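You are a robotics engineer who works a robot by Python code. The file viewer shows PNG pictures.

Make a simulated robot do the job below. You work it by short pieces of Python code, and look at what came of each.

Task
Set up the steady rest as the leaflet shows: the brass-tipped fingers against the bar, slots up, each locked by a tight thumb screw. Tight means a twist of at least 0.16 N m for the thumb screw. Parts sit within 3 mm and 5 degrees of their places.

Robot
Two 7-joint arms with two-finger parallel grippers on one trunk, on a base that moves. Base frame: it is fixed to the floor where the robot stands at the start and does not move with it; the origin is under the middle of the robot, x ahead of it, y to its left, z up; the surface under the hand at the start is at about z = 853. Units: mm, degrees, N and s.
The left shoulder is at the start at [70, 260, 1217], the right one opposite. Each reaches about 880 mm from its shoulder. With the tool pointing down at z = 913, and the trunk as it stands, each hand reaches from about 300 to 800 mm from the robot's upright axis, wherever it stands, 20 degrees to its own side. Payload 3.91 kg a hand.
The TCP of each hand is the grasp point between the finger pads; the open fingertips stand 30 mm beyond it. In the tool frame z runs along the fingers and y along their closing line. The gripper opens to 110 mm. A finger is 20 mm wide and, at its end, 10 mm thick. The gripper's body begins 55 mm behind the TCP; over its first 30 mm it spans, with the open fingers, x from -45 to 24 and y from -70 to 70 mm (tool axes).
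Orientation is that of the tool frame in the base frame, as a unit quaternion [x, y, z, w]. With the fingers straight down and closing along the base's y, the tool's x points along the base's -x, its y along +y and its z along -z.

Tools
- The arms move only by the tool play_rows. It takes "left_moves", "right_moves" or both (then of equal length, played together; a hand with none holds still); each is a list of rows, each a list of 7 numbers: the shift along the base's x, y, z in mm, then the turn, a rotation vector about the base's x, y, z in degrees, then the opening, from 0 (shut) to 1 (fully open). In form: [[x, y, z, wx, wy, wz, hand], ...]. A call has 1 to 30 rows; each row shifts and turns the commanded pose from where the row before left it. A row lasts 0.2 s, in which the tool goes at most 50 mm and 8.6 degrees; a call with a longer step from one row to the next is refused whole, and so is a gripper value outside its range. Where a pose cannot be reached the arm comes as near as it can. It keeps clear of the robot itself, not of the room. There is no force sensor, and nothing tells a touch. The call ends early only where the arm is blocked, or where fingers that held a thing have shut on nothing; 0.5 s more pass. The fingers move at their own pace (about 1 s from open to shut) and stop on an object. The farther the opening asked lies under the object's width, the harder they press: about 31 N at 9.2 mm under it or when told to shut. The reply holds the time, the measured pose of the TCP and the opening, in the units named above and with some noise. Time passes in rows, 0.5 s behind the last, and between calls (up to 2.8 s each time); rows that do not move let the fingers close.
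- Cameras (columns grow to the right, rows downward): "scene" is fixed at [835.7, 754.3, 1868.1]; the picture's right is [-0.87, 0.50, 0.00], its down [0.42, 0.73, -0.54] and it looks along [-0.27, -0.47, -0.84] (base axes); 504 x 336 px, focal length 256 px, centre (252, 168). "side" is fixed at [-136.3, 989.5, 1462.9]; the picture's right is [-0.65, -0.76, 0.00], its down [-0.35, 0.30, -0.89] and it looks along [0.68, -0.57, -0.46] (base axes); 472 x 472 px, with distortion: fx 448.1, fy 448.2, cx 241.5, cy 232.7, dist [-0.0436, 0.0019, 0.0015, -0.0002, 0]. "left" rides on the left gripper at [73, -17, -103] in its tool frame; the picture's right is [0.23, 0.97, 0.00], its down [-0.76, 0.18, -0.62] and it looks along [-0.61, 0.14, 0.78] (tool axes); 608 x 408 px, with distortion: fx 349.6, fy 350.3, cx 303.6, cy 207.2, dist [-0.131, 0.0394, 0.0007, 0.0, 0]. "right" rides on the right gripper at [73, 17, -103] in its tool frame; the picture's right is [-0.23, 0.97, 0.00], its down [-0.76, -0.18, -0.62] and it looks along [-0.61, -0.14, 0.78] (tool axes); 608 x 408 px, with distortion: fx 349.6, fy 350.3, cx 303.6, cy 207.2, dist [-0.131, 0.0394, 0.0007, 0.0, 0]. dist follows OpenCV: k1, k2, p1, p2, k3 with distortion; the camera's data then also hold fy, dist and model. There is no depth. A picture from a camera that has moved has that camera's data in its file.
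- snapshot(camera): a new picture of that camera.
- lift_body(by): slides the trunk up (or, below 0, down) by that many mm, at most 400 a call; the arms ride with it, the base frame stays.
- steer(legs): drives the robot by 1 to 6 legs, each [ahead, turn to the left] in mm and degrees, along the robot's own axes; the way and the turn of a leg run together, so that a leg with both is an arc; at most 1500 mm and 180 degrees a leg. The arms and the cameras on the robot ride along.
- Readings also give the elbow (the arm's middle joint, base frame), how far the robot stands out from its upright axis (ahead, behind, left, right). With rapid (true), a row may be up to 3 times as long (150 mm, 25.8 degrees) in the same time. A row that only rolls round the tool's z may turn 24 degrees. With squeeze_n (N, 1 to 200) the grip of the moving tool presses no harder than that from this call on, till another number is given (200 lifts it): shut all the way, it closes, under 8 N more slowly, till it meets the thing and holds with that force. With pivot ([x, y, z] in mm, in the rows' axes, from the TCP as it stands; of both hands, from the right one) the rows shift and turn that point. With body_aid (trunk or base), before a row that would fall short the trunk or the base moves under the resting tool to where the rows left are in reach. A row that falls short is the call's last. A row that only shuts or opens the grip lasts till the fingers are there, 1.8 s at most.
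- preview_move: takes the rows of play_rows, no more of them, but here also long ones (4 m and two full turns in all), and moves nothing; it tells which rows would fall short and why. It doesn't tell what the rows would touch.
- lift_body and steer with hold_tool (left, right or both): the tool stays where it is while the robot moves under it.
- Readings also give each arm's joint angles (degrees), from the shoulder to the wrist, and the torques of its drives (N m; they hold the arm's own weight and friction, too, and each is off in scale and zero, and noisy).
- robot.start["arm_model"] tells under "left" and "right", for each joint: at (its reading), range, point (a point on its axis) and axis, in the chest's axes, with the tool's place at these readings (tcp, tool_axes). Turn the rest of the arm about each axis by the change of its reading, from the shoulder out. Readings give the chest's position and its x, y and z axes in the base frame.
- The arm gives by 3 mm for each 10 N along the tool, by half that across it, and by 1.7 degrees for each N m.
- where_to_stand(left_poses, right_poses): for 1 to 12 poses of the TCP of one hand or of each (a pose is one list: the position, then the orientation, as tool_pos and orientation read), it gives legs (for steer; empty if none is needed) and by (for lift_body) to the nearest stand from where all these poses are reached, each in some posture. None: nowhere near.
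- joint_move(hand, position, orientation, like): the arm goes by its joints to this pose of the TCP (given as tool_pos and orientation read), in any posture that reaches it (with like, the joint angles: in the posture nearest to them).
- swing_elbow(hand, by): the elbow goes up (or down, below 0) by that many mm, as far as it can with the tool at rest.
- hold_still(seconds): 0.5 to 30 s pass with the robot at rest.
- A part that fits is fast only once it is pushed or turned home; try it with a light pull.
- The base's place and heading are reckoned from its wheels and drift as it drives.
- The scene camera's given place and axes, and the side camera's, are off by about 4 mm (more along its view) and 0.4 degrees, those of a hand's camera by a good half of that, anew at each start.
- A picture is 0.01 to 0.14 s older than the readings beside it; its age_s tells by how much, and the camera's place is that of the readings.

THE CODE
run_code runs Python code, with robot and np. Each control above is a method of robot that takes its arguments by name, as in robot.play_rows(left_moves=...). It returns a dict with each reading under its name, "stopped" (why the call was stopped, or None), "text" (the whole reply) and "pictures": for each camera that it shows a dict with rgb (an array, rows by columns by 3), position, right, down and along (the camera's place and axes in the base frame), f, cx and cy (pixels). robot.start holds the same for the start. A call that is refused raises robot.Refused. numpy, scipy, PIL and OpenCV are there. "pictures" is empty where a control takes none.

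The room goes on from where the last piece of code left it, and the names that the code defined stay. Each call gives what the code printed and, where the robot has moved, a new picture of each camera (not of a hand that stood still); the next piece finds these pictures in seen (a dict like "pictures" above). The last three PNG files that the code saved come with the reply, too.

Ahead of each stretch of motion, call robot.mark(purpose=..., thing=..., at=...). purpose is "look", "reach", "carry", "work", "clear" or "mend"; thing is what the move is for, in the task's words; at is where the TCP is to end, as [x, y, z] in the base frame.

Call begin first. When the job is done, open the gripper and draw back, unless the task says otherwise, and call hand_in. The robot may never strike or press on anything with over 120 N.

Request:
begin()

```text
The code runs in /workdir/runs/start0.
clock: 0.0
left_tool_pos: [363.0, 135.8, 1168.5]
left_orientation: [-0.001, 1.0, 0.0, 0.0]
left_opening: 110.3
left_joint angles: [126.4, 23.5, -86.0, 130.4, -80.6, 37.1, -158.6]
left_joint torques: [15.62, -0.45, 5.26, -5.37, 0.0, 0.12, -0.08]
left_elbow: [359.2, 384.5, 1433.5]
right_tool_pos: [433.8, -298.5, 1232.8]
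right_orientation: [0.0, 1.0, 0.0, 0.0]
right_opening: 110.0
right_joint angles: [-24.3, 146.7, 46.2, 113.5, -70.0, 46.8, 157.5]
right_joint torques: [10.27, 4.81, 4.55, -3.99, -0.05, -0.03, 0.1]
right_elbow: [227.1, -448.8, 1504.9]
trunk travel left (down, up): [-727.0, 213.0]
robot x, y, heading: [-1.0, 0.9, -0.1]
stands out: [486.0, 284.0, 447.0, 529.0]
chest position: [0.9, -0.1, 1216.7]
chest axes: [[1.0, 0.0, -0.0001], [0.0, 1.0, 0.0001], [0.0001, -0.0001, 1.0]]
at 0 s; pictures: scene, right, left, side
```

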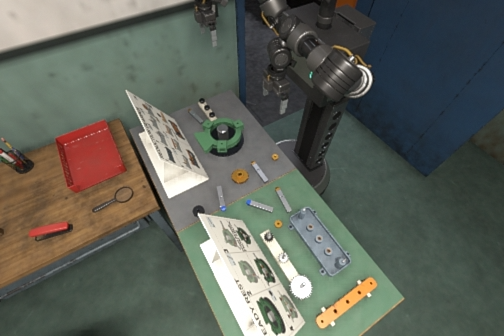

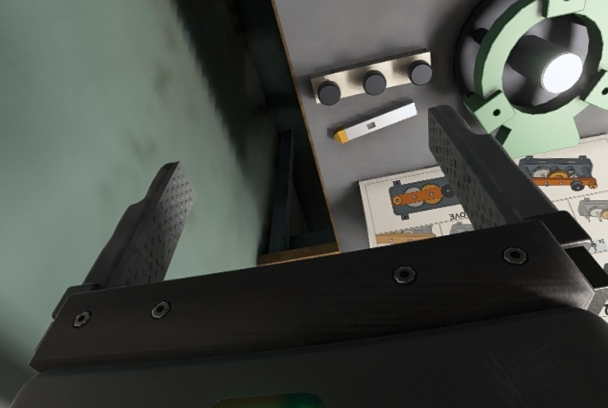

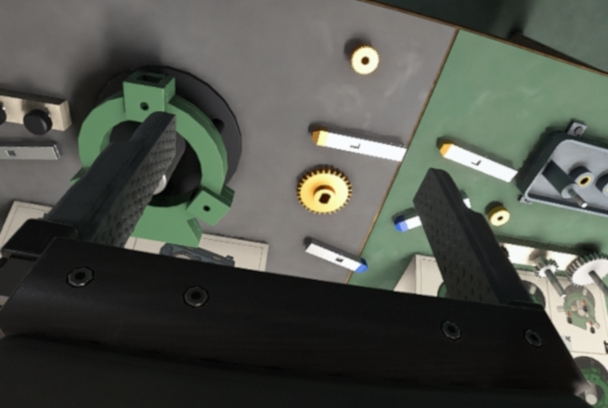

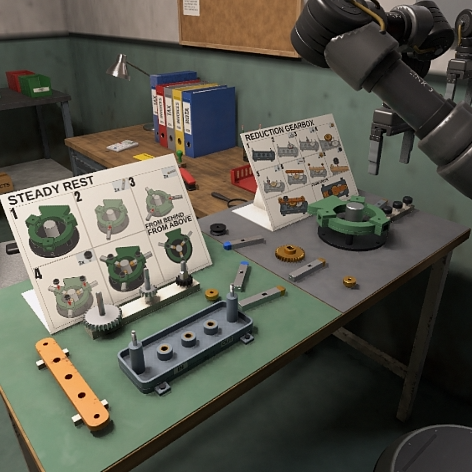

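```python
import cv2, numpy as np, json
from PIL import Image
P=robot.start['pictures']
print({k:(v if k not in('pictures','text') else '') for k,v in robot.start.items()})
for k,v in P.items():
    print(k,{a:b for a,b in v.items() if a!='rgb'})
def save(rgb,name,box=None,s=3):
    im=Image.fromarray(np.asarray(rgb).astype(np.uint8))
    if box: im=im.crop(box)
    im=im.resize((int(im.width*s),int(im.height*s)),Image.BICUBIC)
    im.save(name)
save(P['side']['rgb'],'a.png',(0,140,230,350),5)
save(P['side']['rgb'],'b.png',(190,150,450,330),5)
save(P['scene']['rgb'],'c.png',(150,80,350,260),6)
```

```text
{'stopped': None, 'text': '', 'clock': 0.0, 'left_tool_pos': [363.0, 135.8, 1168.5], 'left_orientation': [-0.001, 1.0, 0.0, 0.0], 'left_opening': 110.3, 'left_joint angles': [126.4, 23.5, -86.0, 130.4, -80.6, 37.1, -158.6], 'left_joint torques': [15.62, -0.45, 5.26, -5.37, 0.0, 0.12, -0.08], 'left_elbow': [359.2, 384.5, 1433.5], 'right_tool_pos': [433.8, -298.5, 1232.8], 'right_orientation': [0.0, 1.0, 0.0, 0.0], 'right_opening': 110.0, 'right_joint angles': [-24.3, 146.7, 46.2, 113.5, -70.0, 46.8, 157.5], 'right_joint torques': [10.27, 4.81, 4.55, -3.99, -0.05, -0.03, 0.1], 'right_elbow': [227.1, -448.8, 1504.9], 'trunk travel left (down, up)': [-727.0, 213.0], 'robot x, y, heading': [-1.0, 0.9, -0.1], 'stands out': [486.0, 284.0, 447.0, 529.0], 'chest position': [0.9, -0.1, 1216.7], 'chest axes': [[1.0, 0.0, -0.0001], [0.0, 1.0, 0.0001], [0.0001, -0.0001, 1.0]], 'pictures': '', 'arm_model': {'left': {'at': [126.41, 23.53, -85.97, 130.45, -80.59, 37.13, -158.61], 'range': [[-66.0, 170.0], [-23.0, 147.0], [-147.0, 147.0], [2.0, 144.0], [-84.0, 84.0], [-115.0, 115.0], [-172.0, 172.0]], 'point': [[69.8, 187.9, 0.1], [69.8, 260.2, 0.1], [153.6, 305.5, 61.9], [357.7, 382.9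, 215.1], [318.8, 152.3, 203.6], [362.5, 135.3, 141.9], [362.5, 135.2, 86.9]], 'axis': [[0.0, -1.0, 0.0001], [-0.5936, 0.0, 0.8048], [-0.7379, -0.3992, -0.5443], [0.6147, -0.0645, -0.7861], [-0.7423, 0.2896, -0.6042], [0.3636, 0.9316, -0.0002], [-0.0006, 0.0004, 1.0]], 'slides': [False, False, False, False, False, False, False], 'tcp': [362.6, 135.2, -48.1], 'tool_axes': [[-1.0, -0.0013, -0.0006], [-0.0013, 1.0, -0.0004], [0.0006, -0.0004, -1.0]]}, 'right': {'at': [-24.27, 146.68, 46.18, 113.54, -69.99, 46.83, 157.47], 'range': [[-66.0, 170.0], [-23.0, 147.0], [-147.0, 147.0], [2.0, 144.0], [-84.0, 84.0], [-115.0, 115.0], [-172.0, 172.0]], 'point': [[69.8, -187.7, 0.1], [69.8, -260.1, 0.1], [108.8, -322.4, 86.6], [224.3, -449.2, 290.8], [381.1, -278.2, 259.1], [433.3, -299.9, 206.1], [433.3, -299.9, 151.1]], 'axis': [[0.0, -1.0, 0.0001], [-0.9117, 0.0, 0.4108], [0.3433, -0.5493, 0.7618], [-0.5015, 0.5786, 0.6432], [0.6319, -0.2628, 0.7291], [0.3836, 0.9235, 0.0005], [0.0, 0.0005, -1.0]], 'slides': [False, False, False, False, False, False, False], 'tcp': [433.3, -299.8, 16.1], 'tool_axes': [[-1.0, 0.0006, 0.0], [0.0006, 1.0, 0.0005], [0.0, 0.0005, -1.0]]}}}
scene {'position': array([ 835.7,  754.3, 1868.1]), 'right': array([-0.867 ,  0.4983,  0.    ]), 'down': array([ 0.4198,  0.7306, -0.5385]), 'along': array([-0.2683, -0.4669, -0.8426]), 'f': 256.0, 'cx': 252.0, 'cy': 168.0, 'age_s': 0.114}
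right {'position': array([ 360. , -283.7, 1336.4]), 'right': array([2.288e-01, 9.735e-01, 3.000e-04]), 'down': array([ 0.7619, -0.1793,  0.6224]), 'along': array([ 0.6059, -0.1422, -0.7827]), 'f': 349.6, 'cx': 303.6, 'cy': 207.2, 'fy': 350.3, 'dist': array([-0.131 ,  0.0394,  0.0007,  0.    ,  0.    ]), 'model': 'radial', 'age_s': 0.019}
left {'position': array([ 289.9,  117.2, 1273.1]), 'right': array([-2.287e-01,  9.735e-01, -7.000e-04]), 'down': array([0.7618, 0.1795, 0.6225]), 'along': array([ 0.6062,  0.1418, -0.7826]), 'f': 349.6, 'cx': 303.6, 'cy': 207.2, 'fy': 350.3, 'dist': array([-0.131 ,  0.0394,  0.0007,  0.    ,  0.    ]), 'model': 'radial', 'age_s': 0.026}
side {'position': array([-136.3,  989.5, 1462.9]), 'right': array([-0.646 , -0.7633,  0.    ]), 'down': array([-0.3502,  0.2963, -0.8886]), 'along': array([ 0.6783, -0.574 , -0.4587]), 'f': 448.1, 'cx': 241.5, 'cy': 232.7, 'fy': 448.2, 'dist': array([-0.0436,  0.0019,  0.0015, -0.0002,  0.    ]), 'model': 'radial', 'age_s': 0.079}
at 0 s; pictures: a.png, b.png, c.png
```

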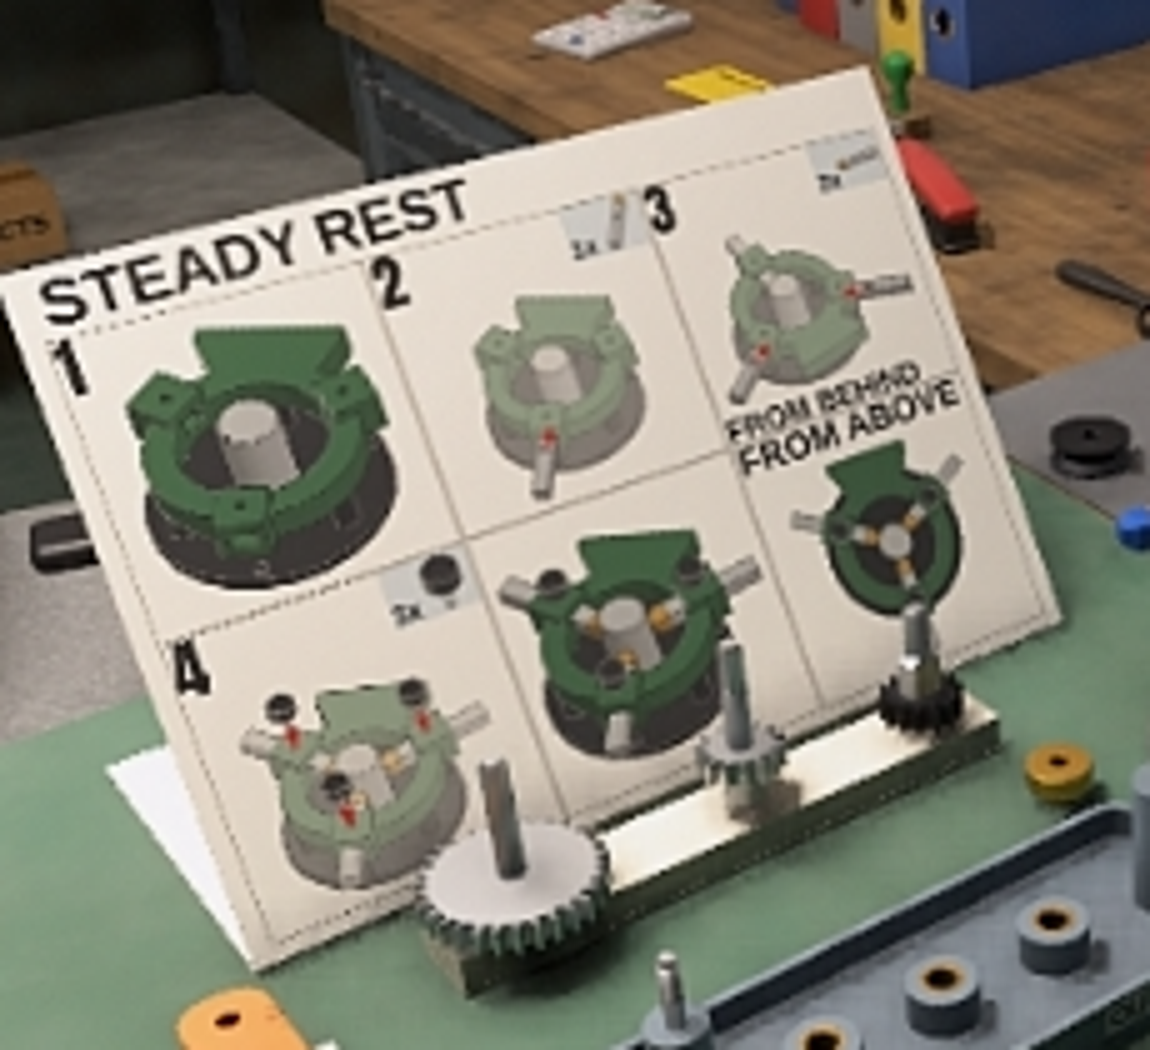

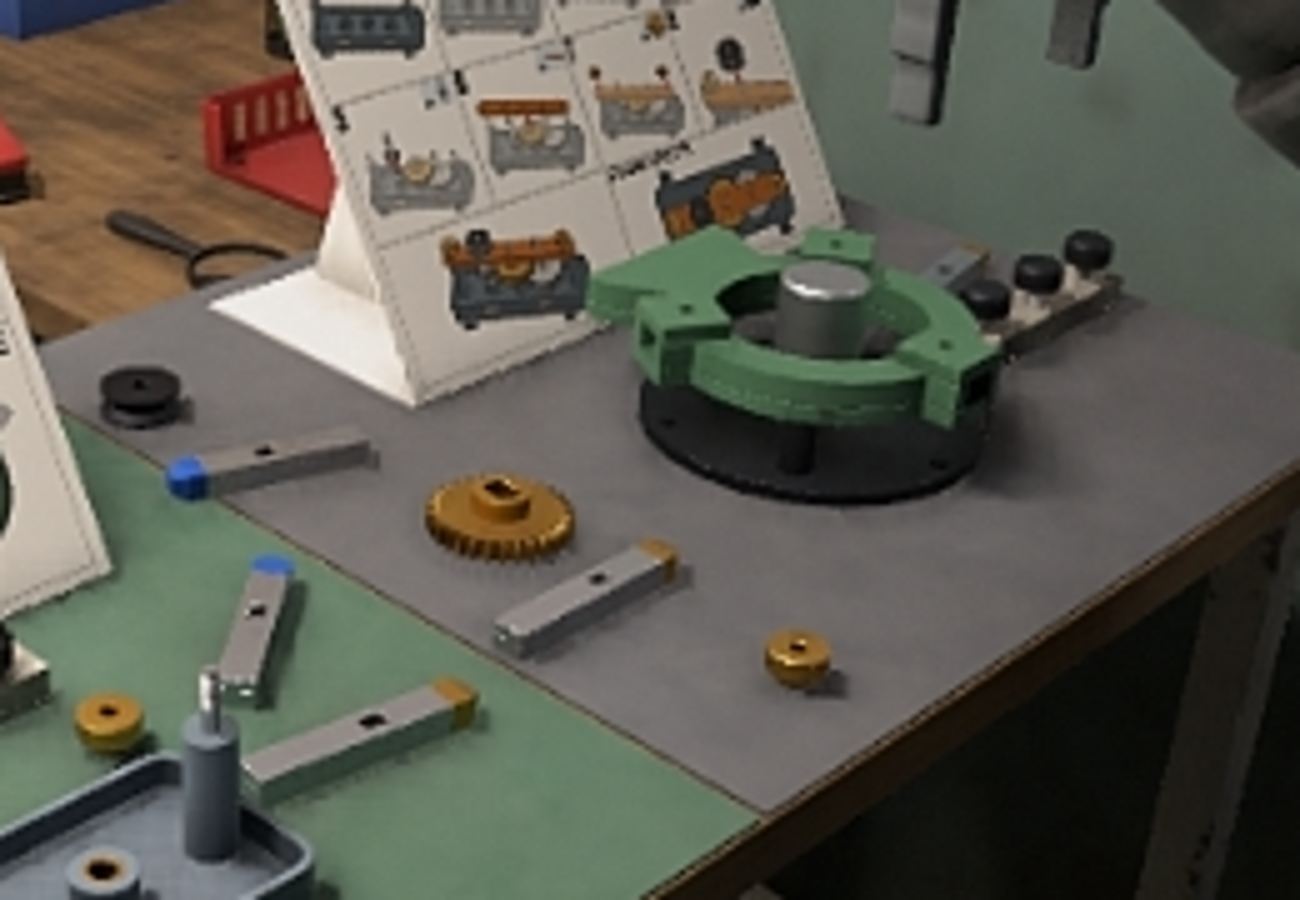

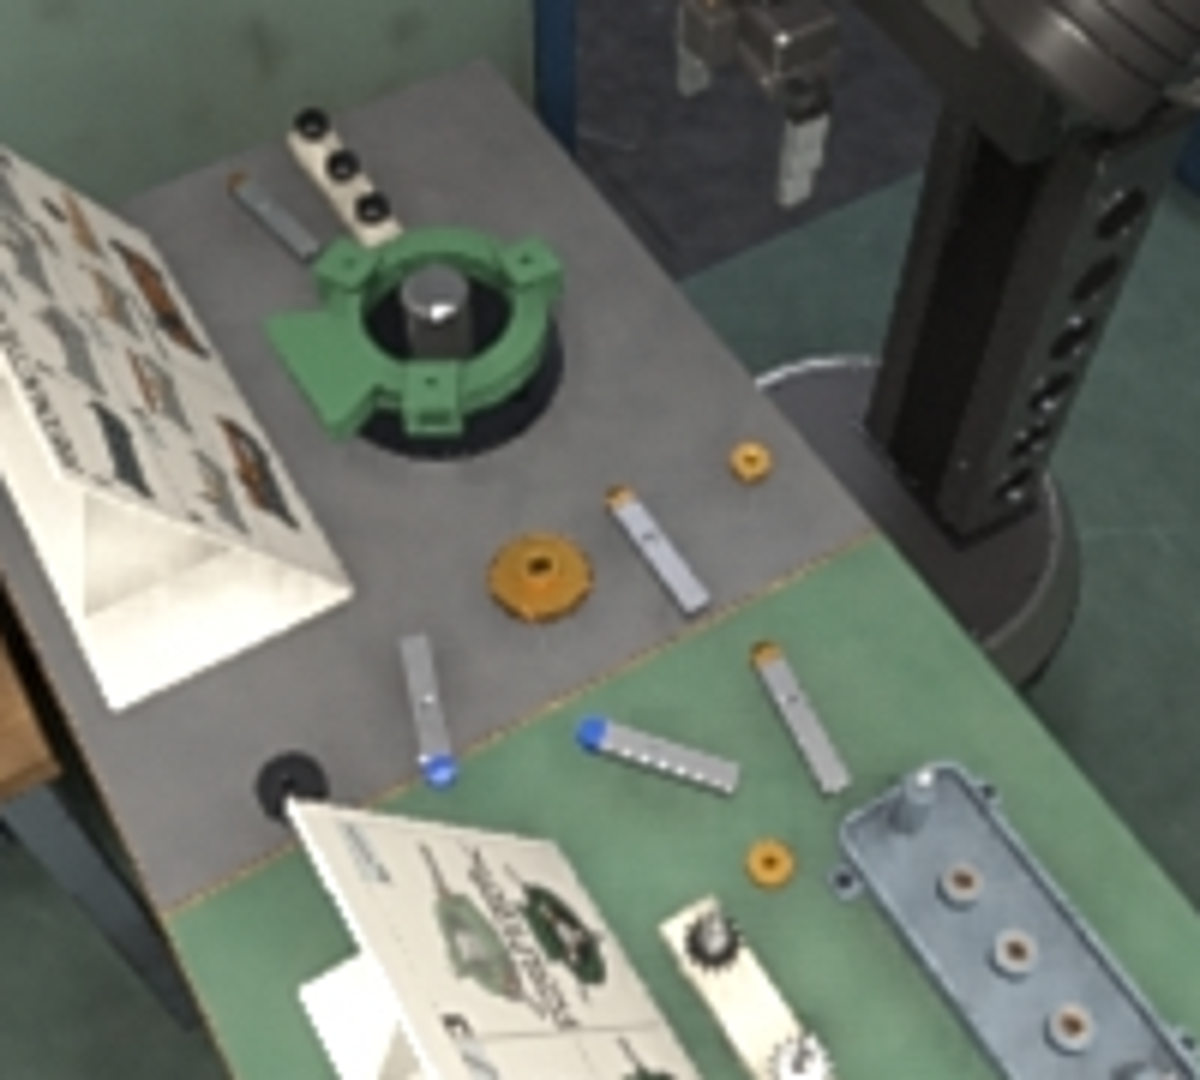

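```python
def snap(cam,n=1):
    acc=None;pp=[]
    for i in range(n):
        r=robot.snapshot(camera=cam)
        p=r['pictures'][cam]
        pp.append(p)
    q=dict(pp[-1]); q['rgb']=np.mean([p['rgb'].astype(float) for p in pp],0)
    for k in('position','right','down','along'):
        q[k]=np.mean([np.array(p[k],float) for p in pp],0)
    return q,r
S0={}
for c in ('scene','side','left','right'):
    S0[c],r=snap(c,4)
print(r['text'])
save(S0['right']['rgb'],'a.png',(290,0,608,190),4.5)
save(S0['left']['rgb'],'b.png',(0,40,300,270),4.5)
save(S0['left']['rgb'],'c.png',(280,30,580,290),4.5)
```

```text
taken
at 0 s; pictures: a.png, b.png, c.png
```

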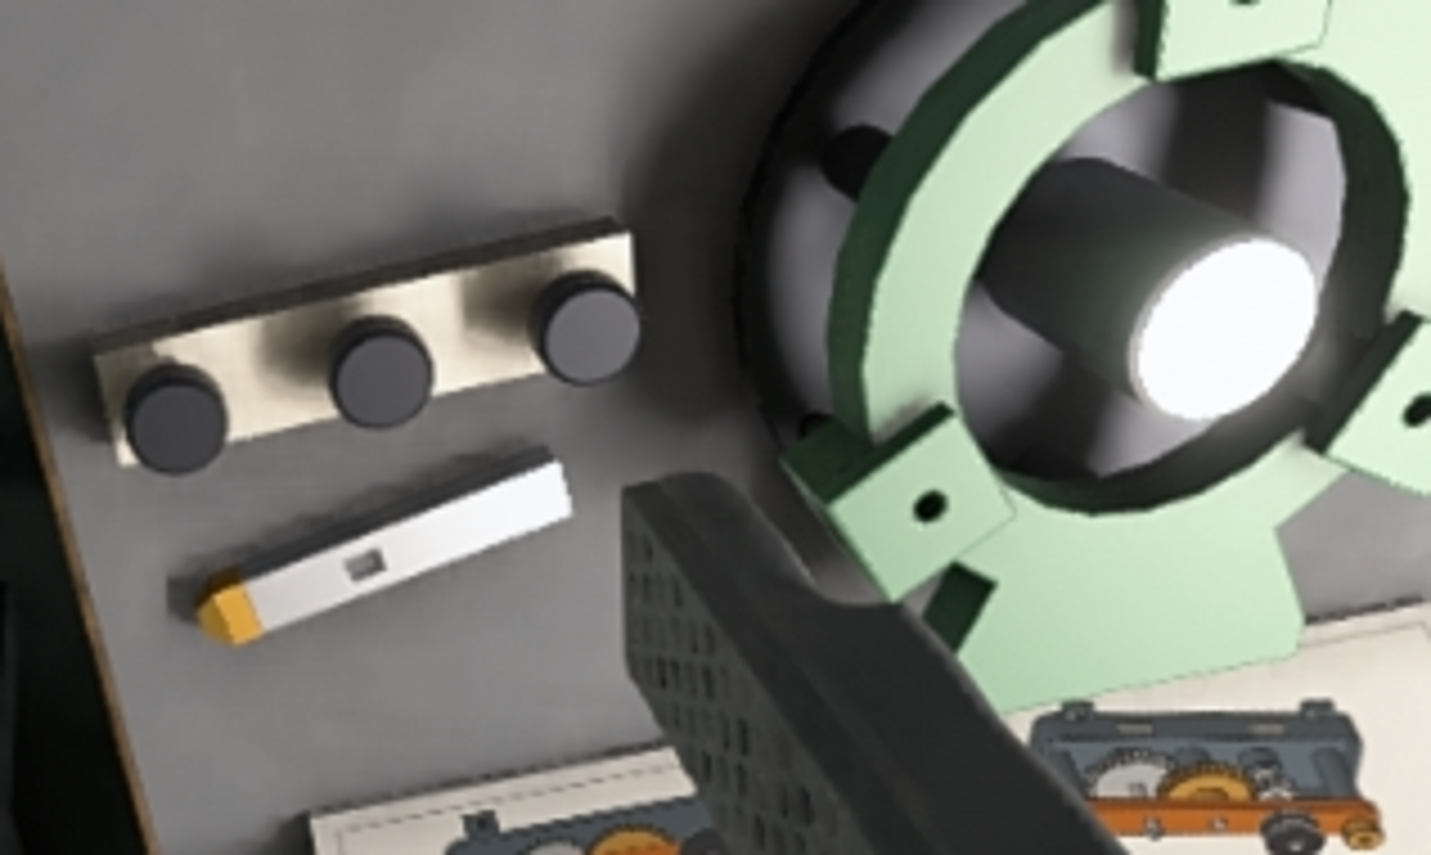

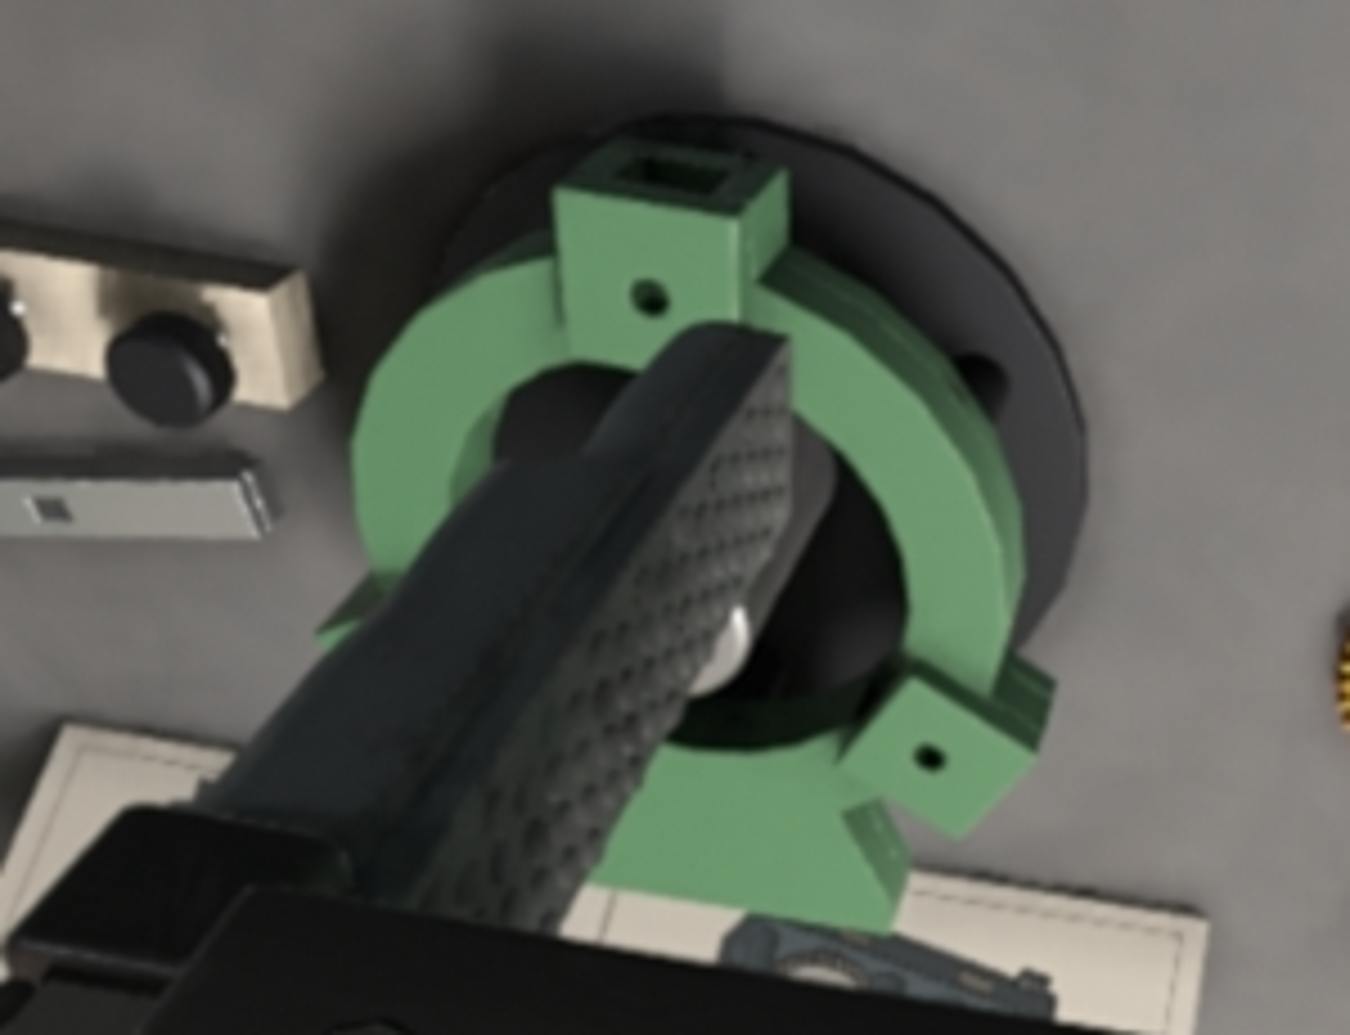

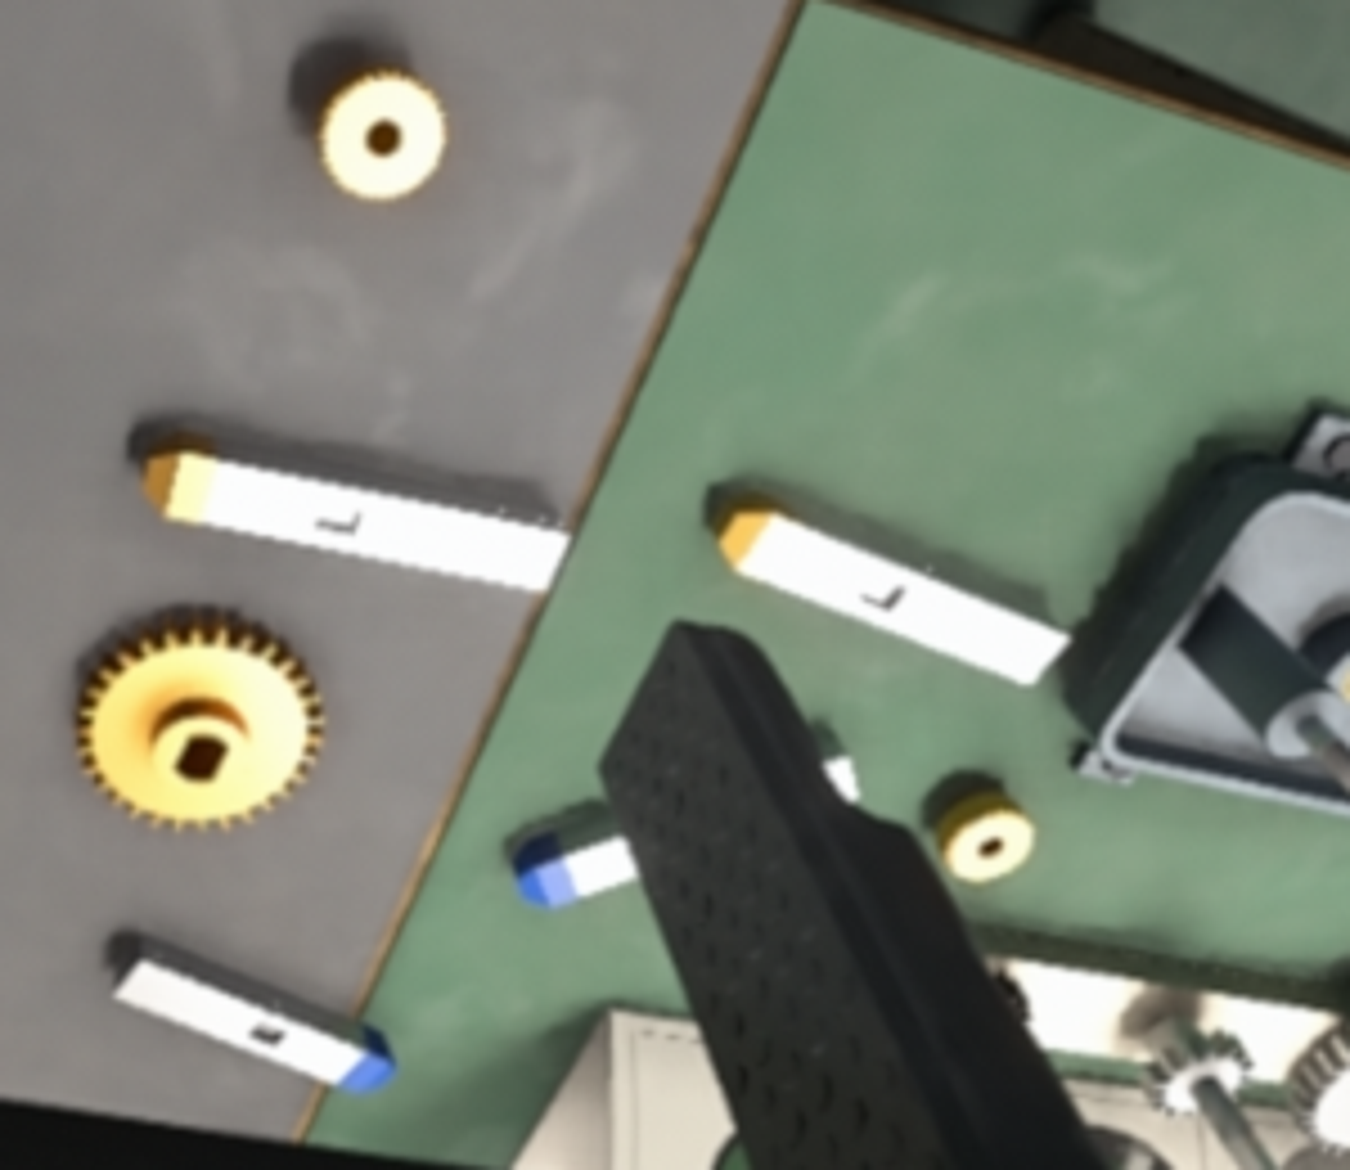

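```python
from scipy.spatial.transform import Rotation as Rot
from scipy.optimize import least_squares
np.set_printoptions(precision=2,suppress=True,linewidth=160)
def KD(p):
    K=np.array([[p['f'],0,p['cx']],[0,p.get('fy',p['f']),p['cy']],[0,0,1.]])
    return K,np.array(p.get('dist',np.zeros(5)),float)
def Rm(p):
    R=np.array([p['right'],p['down'],p['along']],float)
    u,s,vt=np.linalg.svd(R); return u@vt
def proj(p,X):
    X=np.atleast_2d(np.array(X,float)); K,D=KD(p)
    c=(X-np.array(p['position']))@Rm(p).T
    x=c[:,0]/c[:,2];y=c[:,1]/c[:,2];r2=x*x+y*y
    k=1+D[0]*r2+D[1]*r2*r2+D[4]*r2**3
    xd=x*k+2*D[2]*x*y+D[3]*(r2+2*x*x); yd=y*k+D[2]*(r2+2*y*y)+2*D[3]*x*y
    return np.c_[K[0,0]*xd+K[0,2],K[1,1]*yd+K[1,2]]
def ray(p,uv):
    K,D=KD(p)
    n=cv2.undistortPointsIter(np.array([[uv]],float),K,D,None,None,(3,100,1e-10))[0,0]
    d=Rm(p).T@np.array([n[0],n[1],1]); return d/np.linalg.norm(d)
def onz(p,uv,z):
    d=ray(p,uv);o=np.array(p['position']);return o+d*(z-o[2])/d[2]
def tri(obs):
    A=np.zeros((3,3));b=np.zeros(3)
    for p,uv in obs:
        d=ray(p,uv);M=np.eye(3)-np.outer(d,d);A+=M;b+=M@p['position']
    X=np.linalg.solve(A,b)
    f=lambda X:np.concatenate([proj(p,X)[0]-uv for p,uv in obs])
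    r=least_squares(f,X);return r.x,r.fun
def U(box,s):
    return lambda u,v:np.array([box[0]+u/s-0.5,box[1]+v/s-0.5])
uR=U((290,0),4.5);uL=U((0,40),4.5);uL2=U((280,30),4.5);uS=U((190,150),5);uC=U((150,80),6)
R_,L_,S_,C_=S0['right'],S0['left'],S0['side'],S0['scene']
pts={
'holeA':[(L_,uL(650,297)),(S_,uS(945,345)),(C_,uC(527,260))],
'holeB':[(R_,uR(930,507)),(S_,uS(836,244)),(C_,uC(349,261))],
'holeC':[(R_,uR(1421,409)),(L_,uL(930,757)),(S_,uS(685,309)),(C_,uC(431,382))],
'bar':[(R_,uR(1226,329)),(S_,uS(824,278)),(C_,uC(435,293))],
's1':[(R_,uR(175,427)),(S_,uS(1088,243)),(C_,uC(312,121))],
's2':[(R_,uR(382,381)),(S_,uS(1038,267)),(C_,uC(342,161))],
's3':[(R_,uR(590,335)),(L_,uL(160,378)),(S_,uS(985,293)),(C_,uC(372,204))],
'slot1':[(L_,uL2(340,518)),(S_,uS(598,578)),(C_,uC(650,538))],
'slot2':[(L_,uL2(884,594)),(S_,uS(372,720)),(C_,uC(793,699))],
'slot3':[(R_,uR(365,567)),(L_,uL(48,510)),(S_,uS(944,270))],
'nut':[(L_,uL2(383,138)),(S_,uS(798,646)),(C_,uC(750,459))],
'nut2':[(L_,uL2(990,847)),(S_,uS(108,711)),(C_,uC(770,861))],
'gear':[(L_,uL2(199,759)),(S_,uS(500,487)),(C_,uC(540,566))],
}
for k,o in pts.items(): print(k,*tri(o))
```

```text
holeA [461.84 -15.12 931.69] [-0.48  1.14  1.43  1.49  2.52  1.12]
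holeB [582.56 -84.12 931.77] [0.23 2.09 2.48 2.01 3.67 0.99]
holeC [581.54  59.12 931.62] [ 0.8   3.02 -0.23 -1.17  2.16  1.99  3.37  0.94]
bar [539.81 -13.15 943.65] [0.33 2.   2.54 2.21 3.52 0.3 ]
s1 [ 529.73 -289.83  894.83] [0.32 1.85 2.45 1.61 3.53 0.7 ]
s2 [ 528.8  -229.38  895.47] [0.3  1.79 2.46 1.52 3.36 0.78]
s3 [ 528.68 -169.07  895.19] [ 0.61  2.44 -0.08 -0.76  2.28  1.45  3.27  0.82]
slot1 [488.7  231.72 868.66] [-0.67  1.37  1.5   1.11  2.95  1.16]
slot2 [471.7  402.78 870.06] [-0.69  1.33  1.76  0.65  2.94  1.67]
slot3 [ 600.6  -238.    868.22] [ 0.88  2.16  0.26 -1.2   2.36  1.08]
nut [381.42 208.21 872.25] [-0.5   1.24  1.72  0.82  3.14  0.75]
nut2 [553.16 493.32 872.06] [-0.76  1.3   1.24  0.78  2.54  1.06]
gear [577.66 213.05 875.74] [-0.66  1.34  1.1   1.37  2.34  0.94]
at 0 s; pictures: none, as the robot has not moved
```

```python
print(r.keys())
for c in('left','right'):
    for i in range(4):
        r=robot.snapshot(camera=c);p=r['pictures'][c];print(c,p['position'],p['along'],p['right'],r.get(c+'_tool_pos'),p['rgb'][100,100])
import inspect,os
print([m for m in dir(robot) if not m.startswith('_')])
for c in ('scene','side','left','right'):
    S0[c],r=snap(c,12)
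R_,L_,S_,C_=S0['right'],S0['left'],S0['side'],S0['scene']
def saveg(rgb,name,box=None,s=3,g=1.0,gain=1.0):
    a=np.clip(np.asarray(rgb,float)/255*gain,0,1)**g*255
    if box: a=a[box[1]:box[3],box[0]:box[2]]
    a=cv2.resize(a.astype(np.float32),None,fx=s,fy=s,interpolation=cv2.INTER_CUBIC)
    Image.fromarray(np.clip(a,0,255).astype(np.uint8)).save(name)
saveg(L_['rgb'],'a.png',(110,60,190,130),14,0.55)
saveg(S_['rgb'],'b.png',(300,185,425,255),11,0.7)
saveg(S_['rgb'],'c.png',(70,155,215,300),8,1.0)
```

```text
dict_keys(['stopped', 'text', 'taken', 'pictures'])
left [ 289.9  117.2 1273.1] [ 0.61  0.14 -0.78] [-0.23  0.97 -0.  ] None [26 26 25]
left [ 289.9  117.2 1273.1] [ 0.61  0.14 -0.78] [-0.23  0.97 -0.  ] None [25 25 23]
left [ 289.9  117.2 1273.1] [ 0.61  0.14 -0.78] [-0.23  0.97 -0.  ] None [25 24 24]
left [ 289.9  117.2 1273.1] [ 0.61  0.14 -0.78] [-0.23  0.97 -0.  ] None [27 27 25]
right [ 360.  -283.7 1336.4] [ 0.61 -0.14 -0.78] [0.23 0.97 0.  ] None [123 142 128]
right [ 360.  -283.7 1336.4] [ 0.61 -0.14 -0.78] [0.23 0.97 0.  ] None [121 138 126]
right [ 360.  -283.7 1336.4] [ 0.61 -0.14 -0.78] [0.23 0.97 0.  ] None [130 150 137]
right [ 360.  -283.7 1336.4] [ 0.61 -0.14 -0.78] [0.23 0.97 0.  ] None [132 152 137]
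['Refused', 'start']
at 0 s; pictures: a.png, b.png, c.png
```

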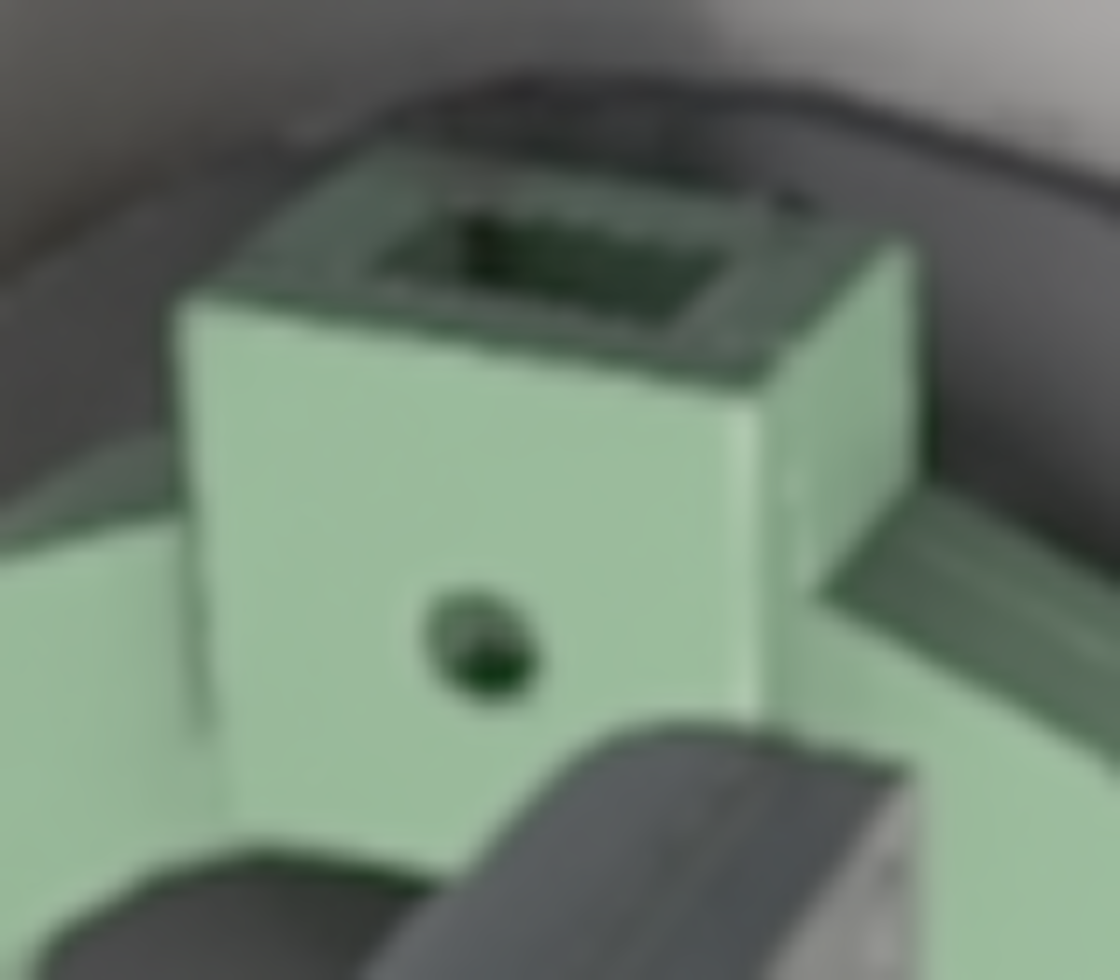

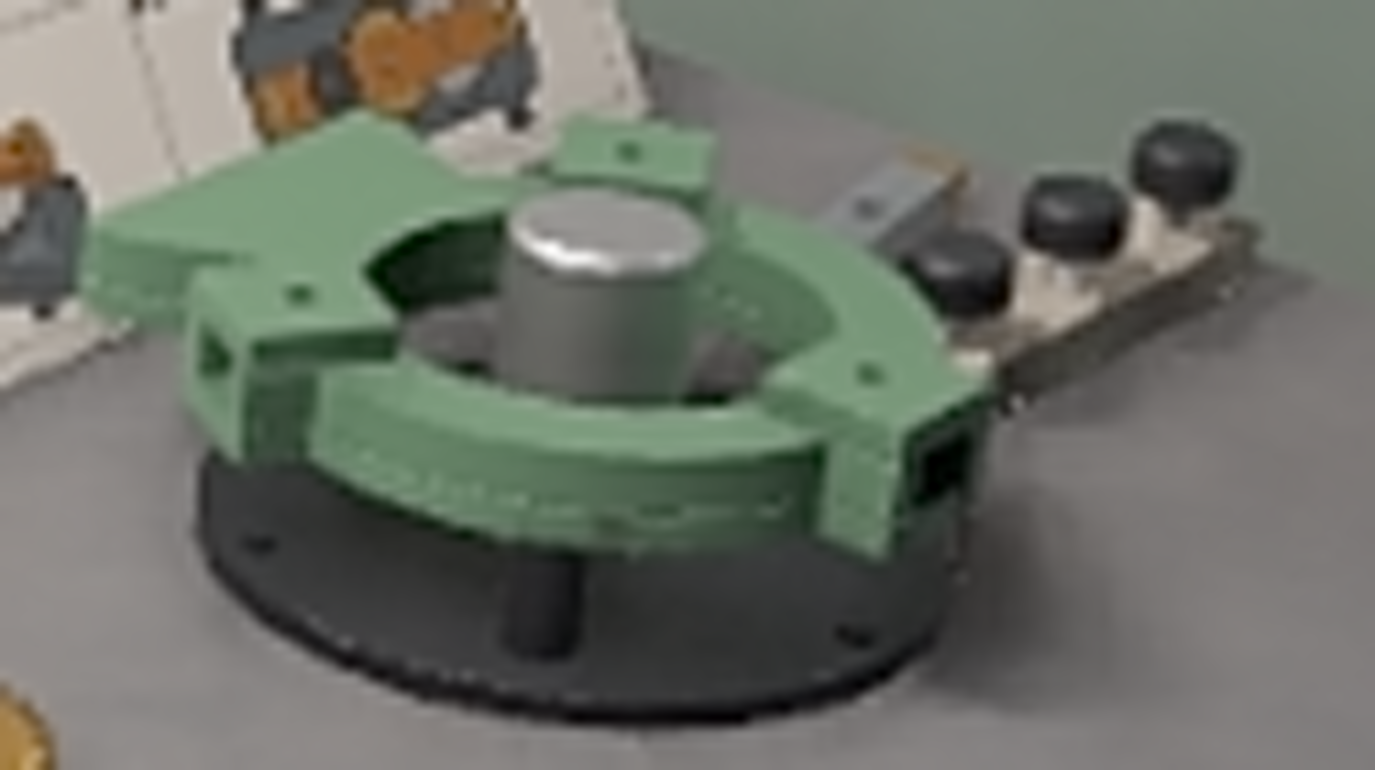

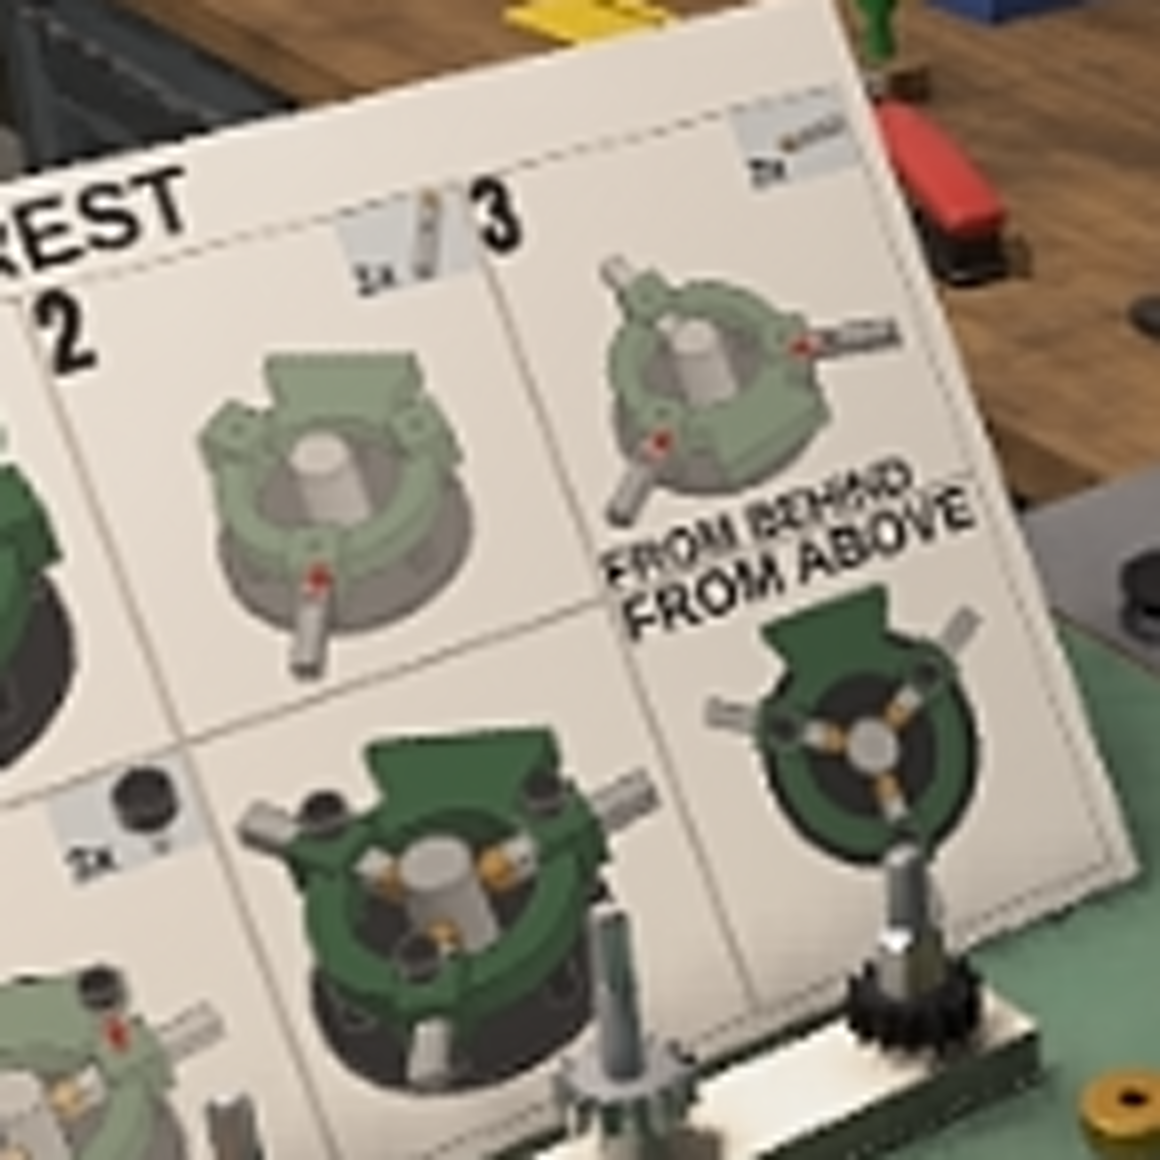

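```python
FR={}   # frames: id->(camname,pic)
for c in S0: FR[c+'0']=(c,S0[c])
PAR={};PRI={}
def addp(k,v,s=None):
    PAR[k]=np.atleast_1d(np.array(v,float))
    if s is not None: PRI[k]=(PAR[k].copy(),np.broadcast_to(np.array(s,float),PAR[k].shape).copy())
for c in('scene','side'): addp('m_'+c,np.zeros(6),[3,3,6,.35,.35,.35])
for c in('left','right'): addp('m_'+c,np.zeros(6),[1.8,1.8,2.5,.2,.2,.2])
addp('pp',[0,0],0.4)
def addframe(fid,c,pic,sig=(.5,.5,.5,.05,.05,.05)):
    FR[fid]=(c,pic)
    if c in('left','right'): addp('n_'+fid,np.zeros(6),sig)
addframe('left0','left',L_);addframe('right0','right',R_)
def corr(c,p,P=None,n=None):
    P=P or PAR
    d=P['m_'+c].copy()
    if n is not None: d=d+n
    R=Rm(p);q=dict(p)
    q['position']=np.array(p['position'])+R.T@d[:3]
    R2=Rot.from_rotvec(np.radians(d[3:])).as_matrix().T@R
    q['right'],q['down'],q['along']=R2
    q['cx']=p['cx']+P['pp'][0];q['cy']=p['cy']+P['pp'][1]
    return q
def cam(fid,P=None):
    P=P or PAR;c,p=FR[fid];return corr(c,p,P,P.get('n_'+fid))
addp('ring',[541,-13,181]);addp('zt',853,1.0)
addp('boss',[81,101,62,19,79,45],20) # rhole,rout,rin,halfw,top,bottom (over table)
addp('bar',[22,91],10)
ANG={'A':0,'B':120,'C':240}
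def bp(g,r,t,z,P=None):
    P=P or PAR;a=np.radians(P['ring'][2]+ANG[g])
    return np.array([P['ring'][0]+r*np.cos(a)-t*np.sin(a),P['ring'][1]+r*np.sin(a)+t*np.cos(a),P['zt'][0]+z])
def bc(g,ri,ts,zi): return lambda P:bp(g,P['boss'][ri],ts*P['boss'][3],P['boss'][zi],P)
OBS=[]
def ob(fid,fn,uv,s=0.4,name=''): OBS.append((fid,fn,np.array(uv),s,name))
u1=U((110,60),14);u2=U((300,185),11)
ob('left0',bc('A',1,1,4),u1(178,297));ob('left0',bc('A',1,-1,4),u1(757,397));ob('left0',bc('A',1,1,5),u1(395,140));ob('left0',bc('A',1,-1,5),u1(918,232))
ob('left0',bc('A',2,1,4),u1(232,843));ob('left0',bc('A',0,0,4),u1(480,645),.25)
ob('left0',bc('C',0,0,4),uL(930,757),.25);ob('left0',bc('C',2,1,4),uL(917,677));ob('left0',bc('C',1,1,4),uL(1036,757));ob('left0',bc('C',1,-1,4),uL(959,838));ob('left0',bc('C',2,-1,4),uL(840,765));ob('left0',bc('C',1,1,5),uL(1056,684))
ob('side0',bc('A',0,0,4),u2(869,372),.25);ob('side0',bc('B',0,0,4),u2(629,151),.25);ob('side0',bc('C',0,0,4),u2(300,293),.25)
ob('side0',bc('A',1,-1,4),u2(898,425));ob('side0',bc('A',1,1,4),u2(995,378));ob('side0',bc('A',1,-1,5),u2(885,562))
ob('side0',bc('C',1,-1,4),u2(190,272));ob('side0',bc('C',1,1,4),u2(248,345));ob('side0',bc('C',1,1,5),u2(242,466));ob('side0',bc('C',2,1,4),u2(398,326))
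ob('right0',bc('B',0,0,4),uR(930,507),.25);ob('right0',bc('C',0,0,4),uR(1421,409),.4)
ob('right0',bc('B',2,-1,4),uR(955,417));ob('right0',bc('B',2,1,4),uR(1014,513));ob('right0',bc('B',1,-1,4),uR(829,507));ob('right0',bc('B',1,-1,5),uR(781,458))
ob('right0',bc('A',2,1,4),uR(1157,82));ob('right0',bc('A',2,-1,4),uR(1319,47));ob('right0',bc('C',2,-1,4),uR(1325,454));ob('right0',bc('C',2,1,4),uR(1424,323))
ob('scene0',bc('A',0,0,4),uC(527,260));ob('scene0',bc('B',0,0,4),uC(349,261));ob('scene0',bc('C',0,0,4),uC(431,382))
bt=lambda P:bp('A',0,0,P['bar'][1],P)
ob('right0',bt,uR(1226,329));ob('side0',bt,u2(607,228));ob('scene0',bt,uC(435,293))
nm={}
for k in('s1','s2','s3','slot1','slot2','slot3','nut','nut2','gear'):
    addp(k,tri(pts[k])[0])
    for p,uv in pts[k]:
        fid={256.0:'scene0',448.1:'side0'}.get(p['f'],'left0' if p['position'][1]>0 else 'right0')
        ob(fid,(lambda k:lambda P:P[k])(k),uv,0.4,k)
EDG=[] # (fid,fn->(P0,P1),uv array,sigma,name)
EXTRA=[]
def undist(p,uv):
    K,D=KD(p);return cv2.undistortPointsIter(np.array(uv,float).reshape(-1,1,2),K,D,None,None,(3,30,1e-9))[:,0]
def eres(cm,fn,uv,P):
    a,b=fn(P);R=Rm(cm);n=np.cross(R@(a-cm['position']),R@(b-cm['position']));n/=np.hypot(n[0],n[1])
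    x=undist(cm,uv);return (x@n[:2]+n[2])*cm['f']
def solve(keys=None,verbose=True):
    keys=list(keys or PAR);sz=[len(PAR[k]) for k in keys];ix=np.r_[0,np.cumsum(sz)]
    def un(x):
        P=dict(PAR)
        for i,k in enumerate(keys):P[k]=x[ix[i]:ix[i+1]]
        return P
    def f(x):
        P=un(x);cs={fid:cam(fid,P) for fid in {o[0] for o in OBS}|{e[0] for e in EDG}}
        r=[(proj(cs[o[0]],o[1](P))[0]-o[2])/o[3] for o in OBS]
        r+=[eres(cs[e[0]],e[1],e[2],P)/e[3] for e in EDG]
        r+=[np.atleast_1d(g(P)) for g in EXTRA]
        r+=[(P[k]-PRI[k][0])/PRI[k][1] for k in keys if k in PRI]
        return np.concatenate(r)
    s=least_squares(f,np.concatenate([PAR[k] for k in keys]),loss='soft_l1',f_scale=2.0,max_nfev=25,diff_step=None)
    PAR.update({k:v.copy() for k,v in un(s.x).items()})
    Cv=np.linalg.pinv(s.jac.T@s.jac);sd=np.sqrt(np.diag(Cv))
    if verbose:
        print('rms',np.sqrt(np.mean(s.fun**2)),len(s.fun))
        for i,k in enumerate(keys):print(k,PAR[k],'+-',sd[ix[i]:ix[i+1]])
solve()
cl,cr=cam('left0'),cam('right0')
zt=PAR['slot1'][2]
for n,c,u,l in(('f1',cl,uL2,[(180,450),(163,517),(571,537),(546,592),(146,472),(216,458)]),('f2',cl,uL2,[(742,511),(718,548),(776,513),(738,571),(1071,639),(1028,687)]),('f3',cr,uR,[(556,460),(572,513),(245,582),(263,635),(222,590),(238,645),(198,615)])):
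    print(n,[onz(c,u(*q),zt) for q in l])
```

```text
rms 0.7509740607630954 179
m_scene [ 1.64  0.47 -0.13 -0.18  0.59  0.22] +- [2.95 2.76 4.22 0.17 0.18 0.2 ]
m_side [ 0.76  1.02 -0.76 -0.15  0.15  0.05] +- [2.52 2.57 4.3  0.15 0.14 0.16]
m_left [-0.89 -1.17  2.24 -0.    0.09  0.09] +- [1.5  1.55 1.97 0.15 0.15 0.13]
m_right [ 0.72  1.88 -2.3  -0.17  0.02  0.08] +- [1.66 1.74 2.06 0.18 0.15 0.13]
pp [-0.15 -0.22] +- [0.39 0.4 ]
n_left0 [-0.07 -0.09  0.08 -0.    0.01  0.01] +- [0.5  0.5  0.5  0.05 0.05 0.05]
n_right0 [ 0.05  0.13 -0.08 -0.01  0.    0.  ] +- [0.5  0.5  0.5  0.05 0.05 0.05]
ring [541.27 -11.56 180.99] +- [2.09 1.63 0.15]
zt [853.] +- [0.99]
boss [ 82.11 104.72  63.98  20.14  79.45  42.5 ] +- [0.36 0.45 0.33 0.16 2.6  2.73]
bar [22.   91.65] +- [10.    2.66]
s1 [ 531.08 -288.84  893.68] +- [2.41 2.14 3.36]
s2 [ 530.15 -227.92  894.55] +- [2.33 1.96 3.17]
s3 [ 529.16 -167.46  894.09] +- [2.23 1.85 2.81]
slot1 [487.13 232.08 866.96] +- [2.08 1.87 2.56]
slot2 [470.56 403.38 867.64] +- [2.09 2.16 2.46]
slot3 [ 602.24 -237.39  866.11] +- [2.59 2.1  3.16]
nut [380.75 208.7  869.41] +- [1.93 1.78 2.52]
nut2 [551.58 493.84 869.96] +- [2.26 2.37 2.51]
gear [574.91 213.39 874.88] +- [2.25 1.9  2.61]
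f1 [array([476.96, 181.58, 866.96]), array([498.57, 182.19, 866.96]), array([476.64, 300.4 , 866.96]), array([495.95, 300.44, 866.96]), array([485.78, 173.95, 866.96]), array([477.  , 192.07, 866.96])]
f2 [array([456.04, 346.72, 866.96]), array([469.19, 345.25, 866.96]), array([454.07, 357.07, 866.96]), array([474.89, 354.87, 866.96]), array([470.16, 473.8 , 866.96]), array([490.09, 470.26, 866.96])]
f3 [array([ 577.88, -173.1 ,  866.96]), array([ 597.2 , -168.94,  866.96]), array([ 598.4 , -276.83,  866.96]), array([ 619.08, -274.12,  866.96]), array([ 599.56, -284.72,  866.96]), array([ 620.92, -282.97,  866.96]), array([ 606.81, -294.11,  866.96])]
at 0 s; pictures: none, as the robot has not moved
```

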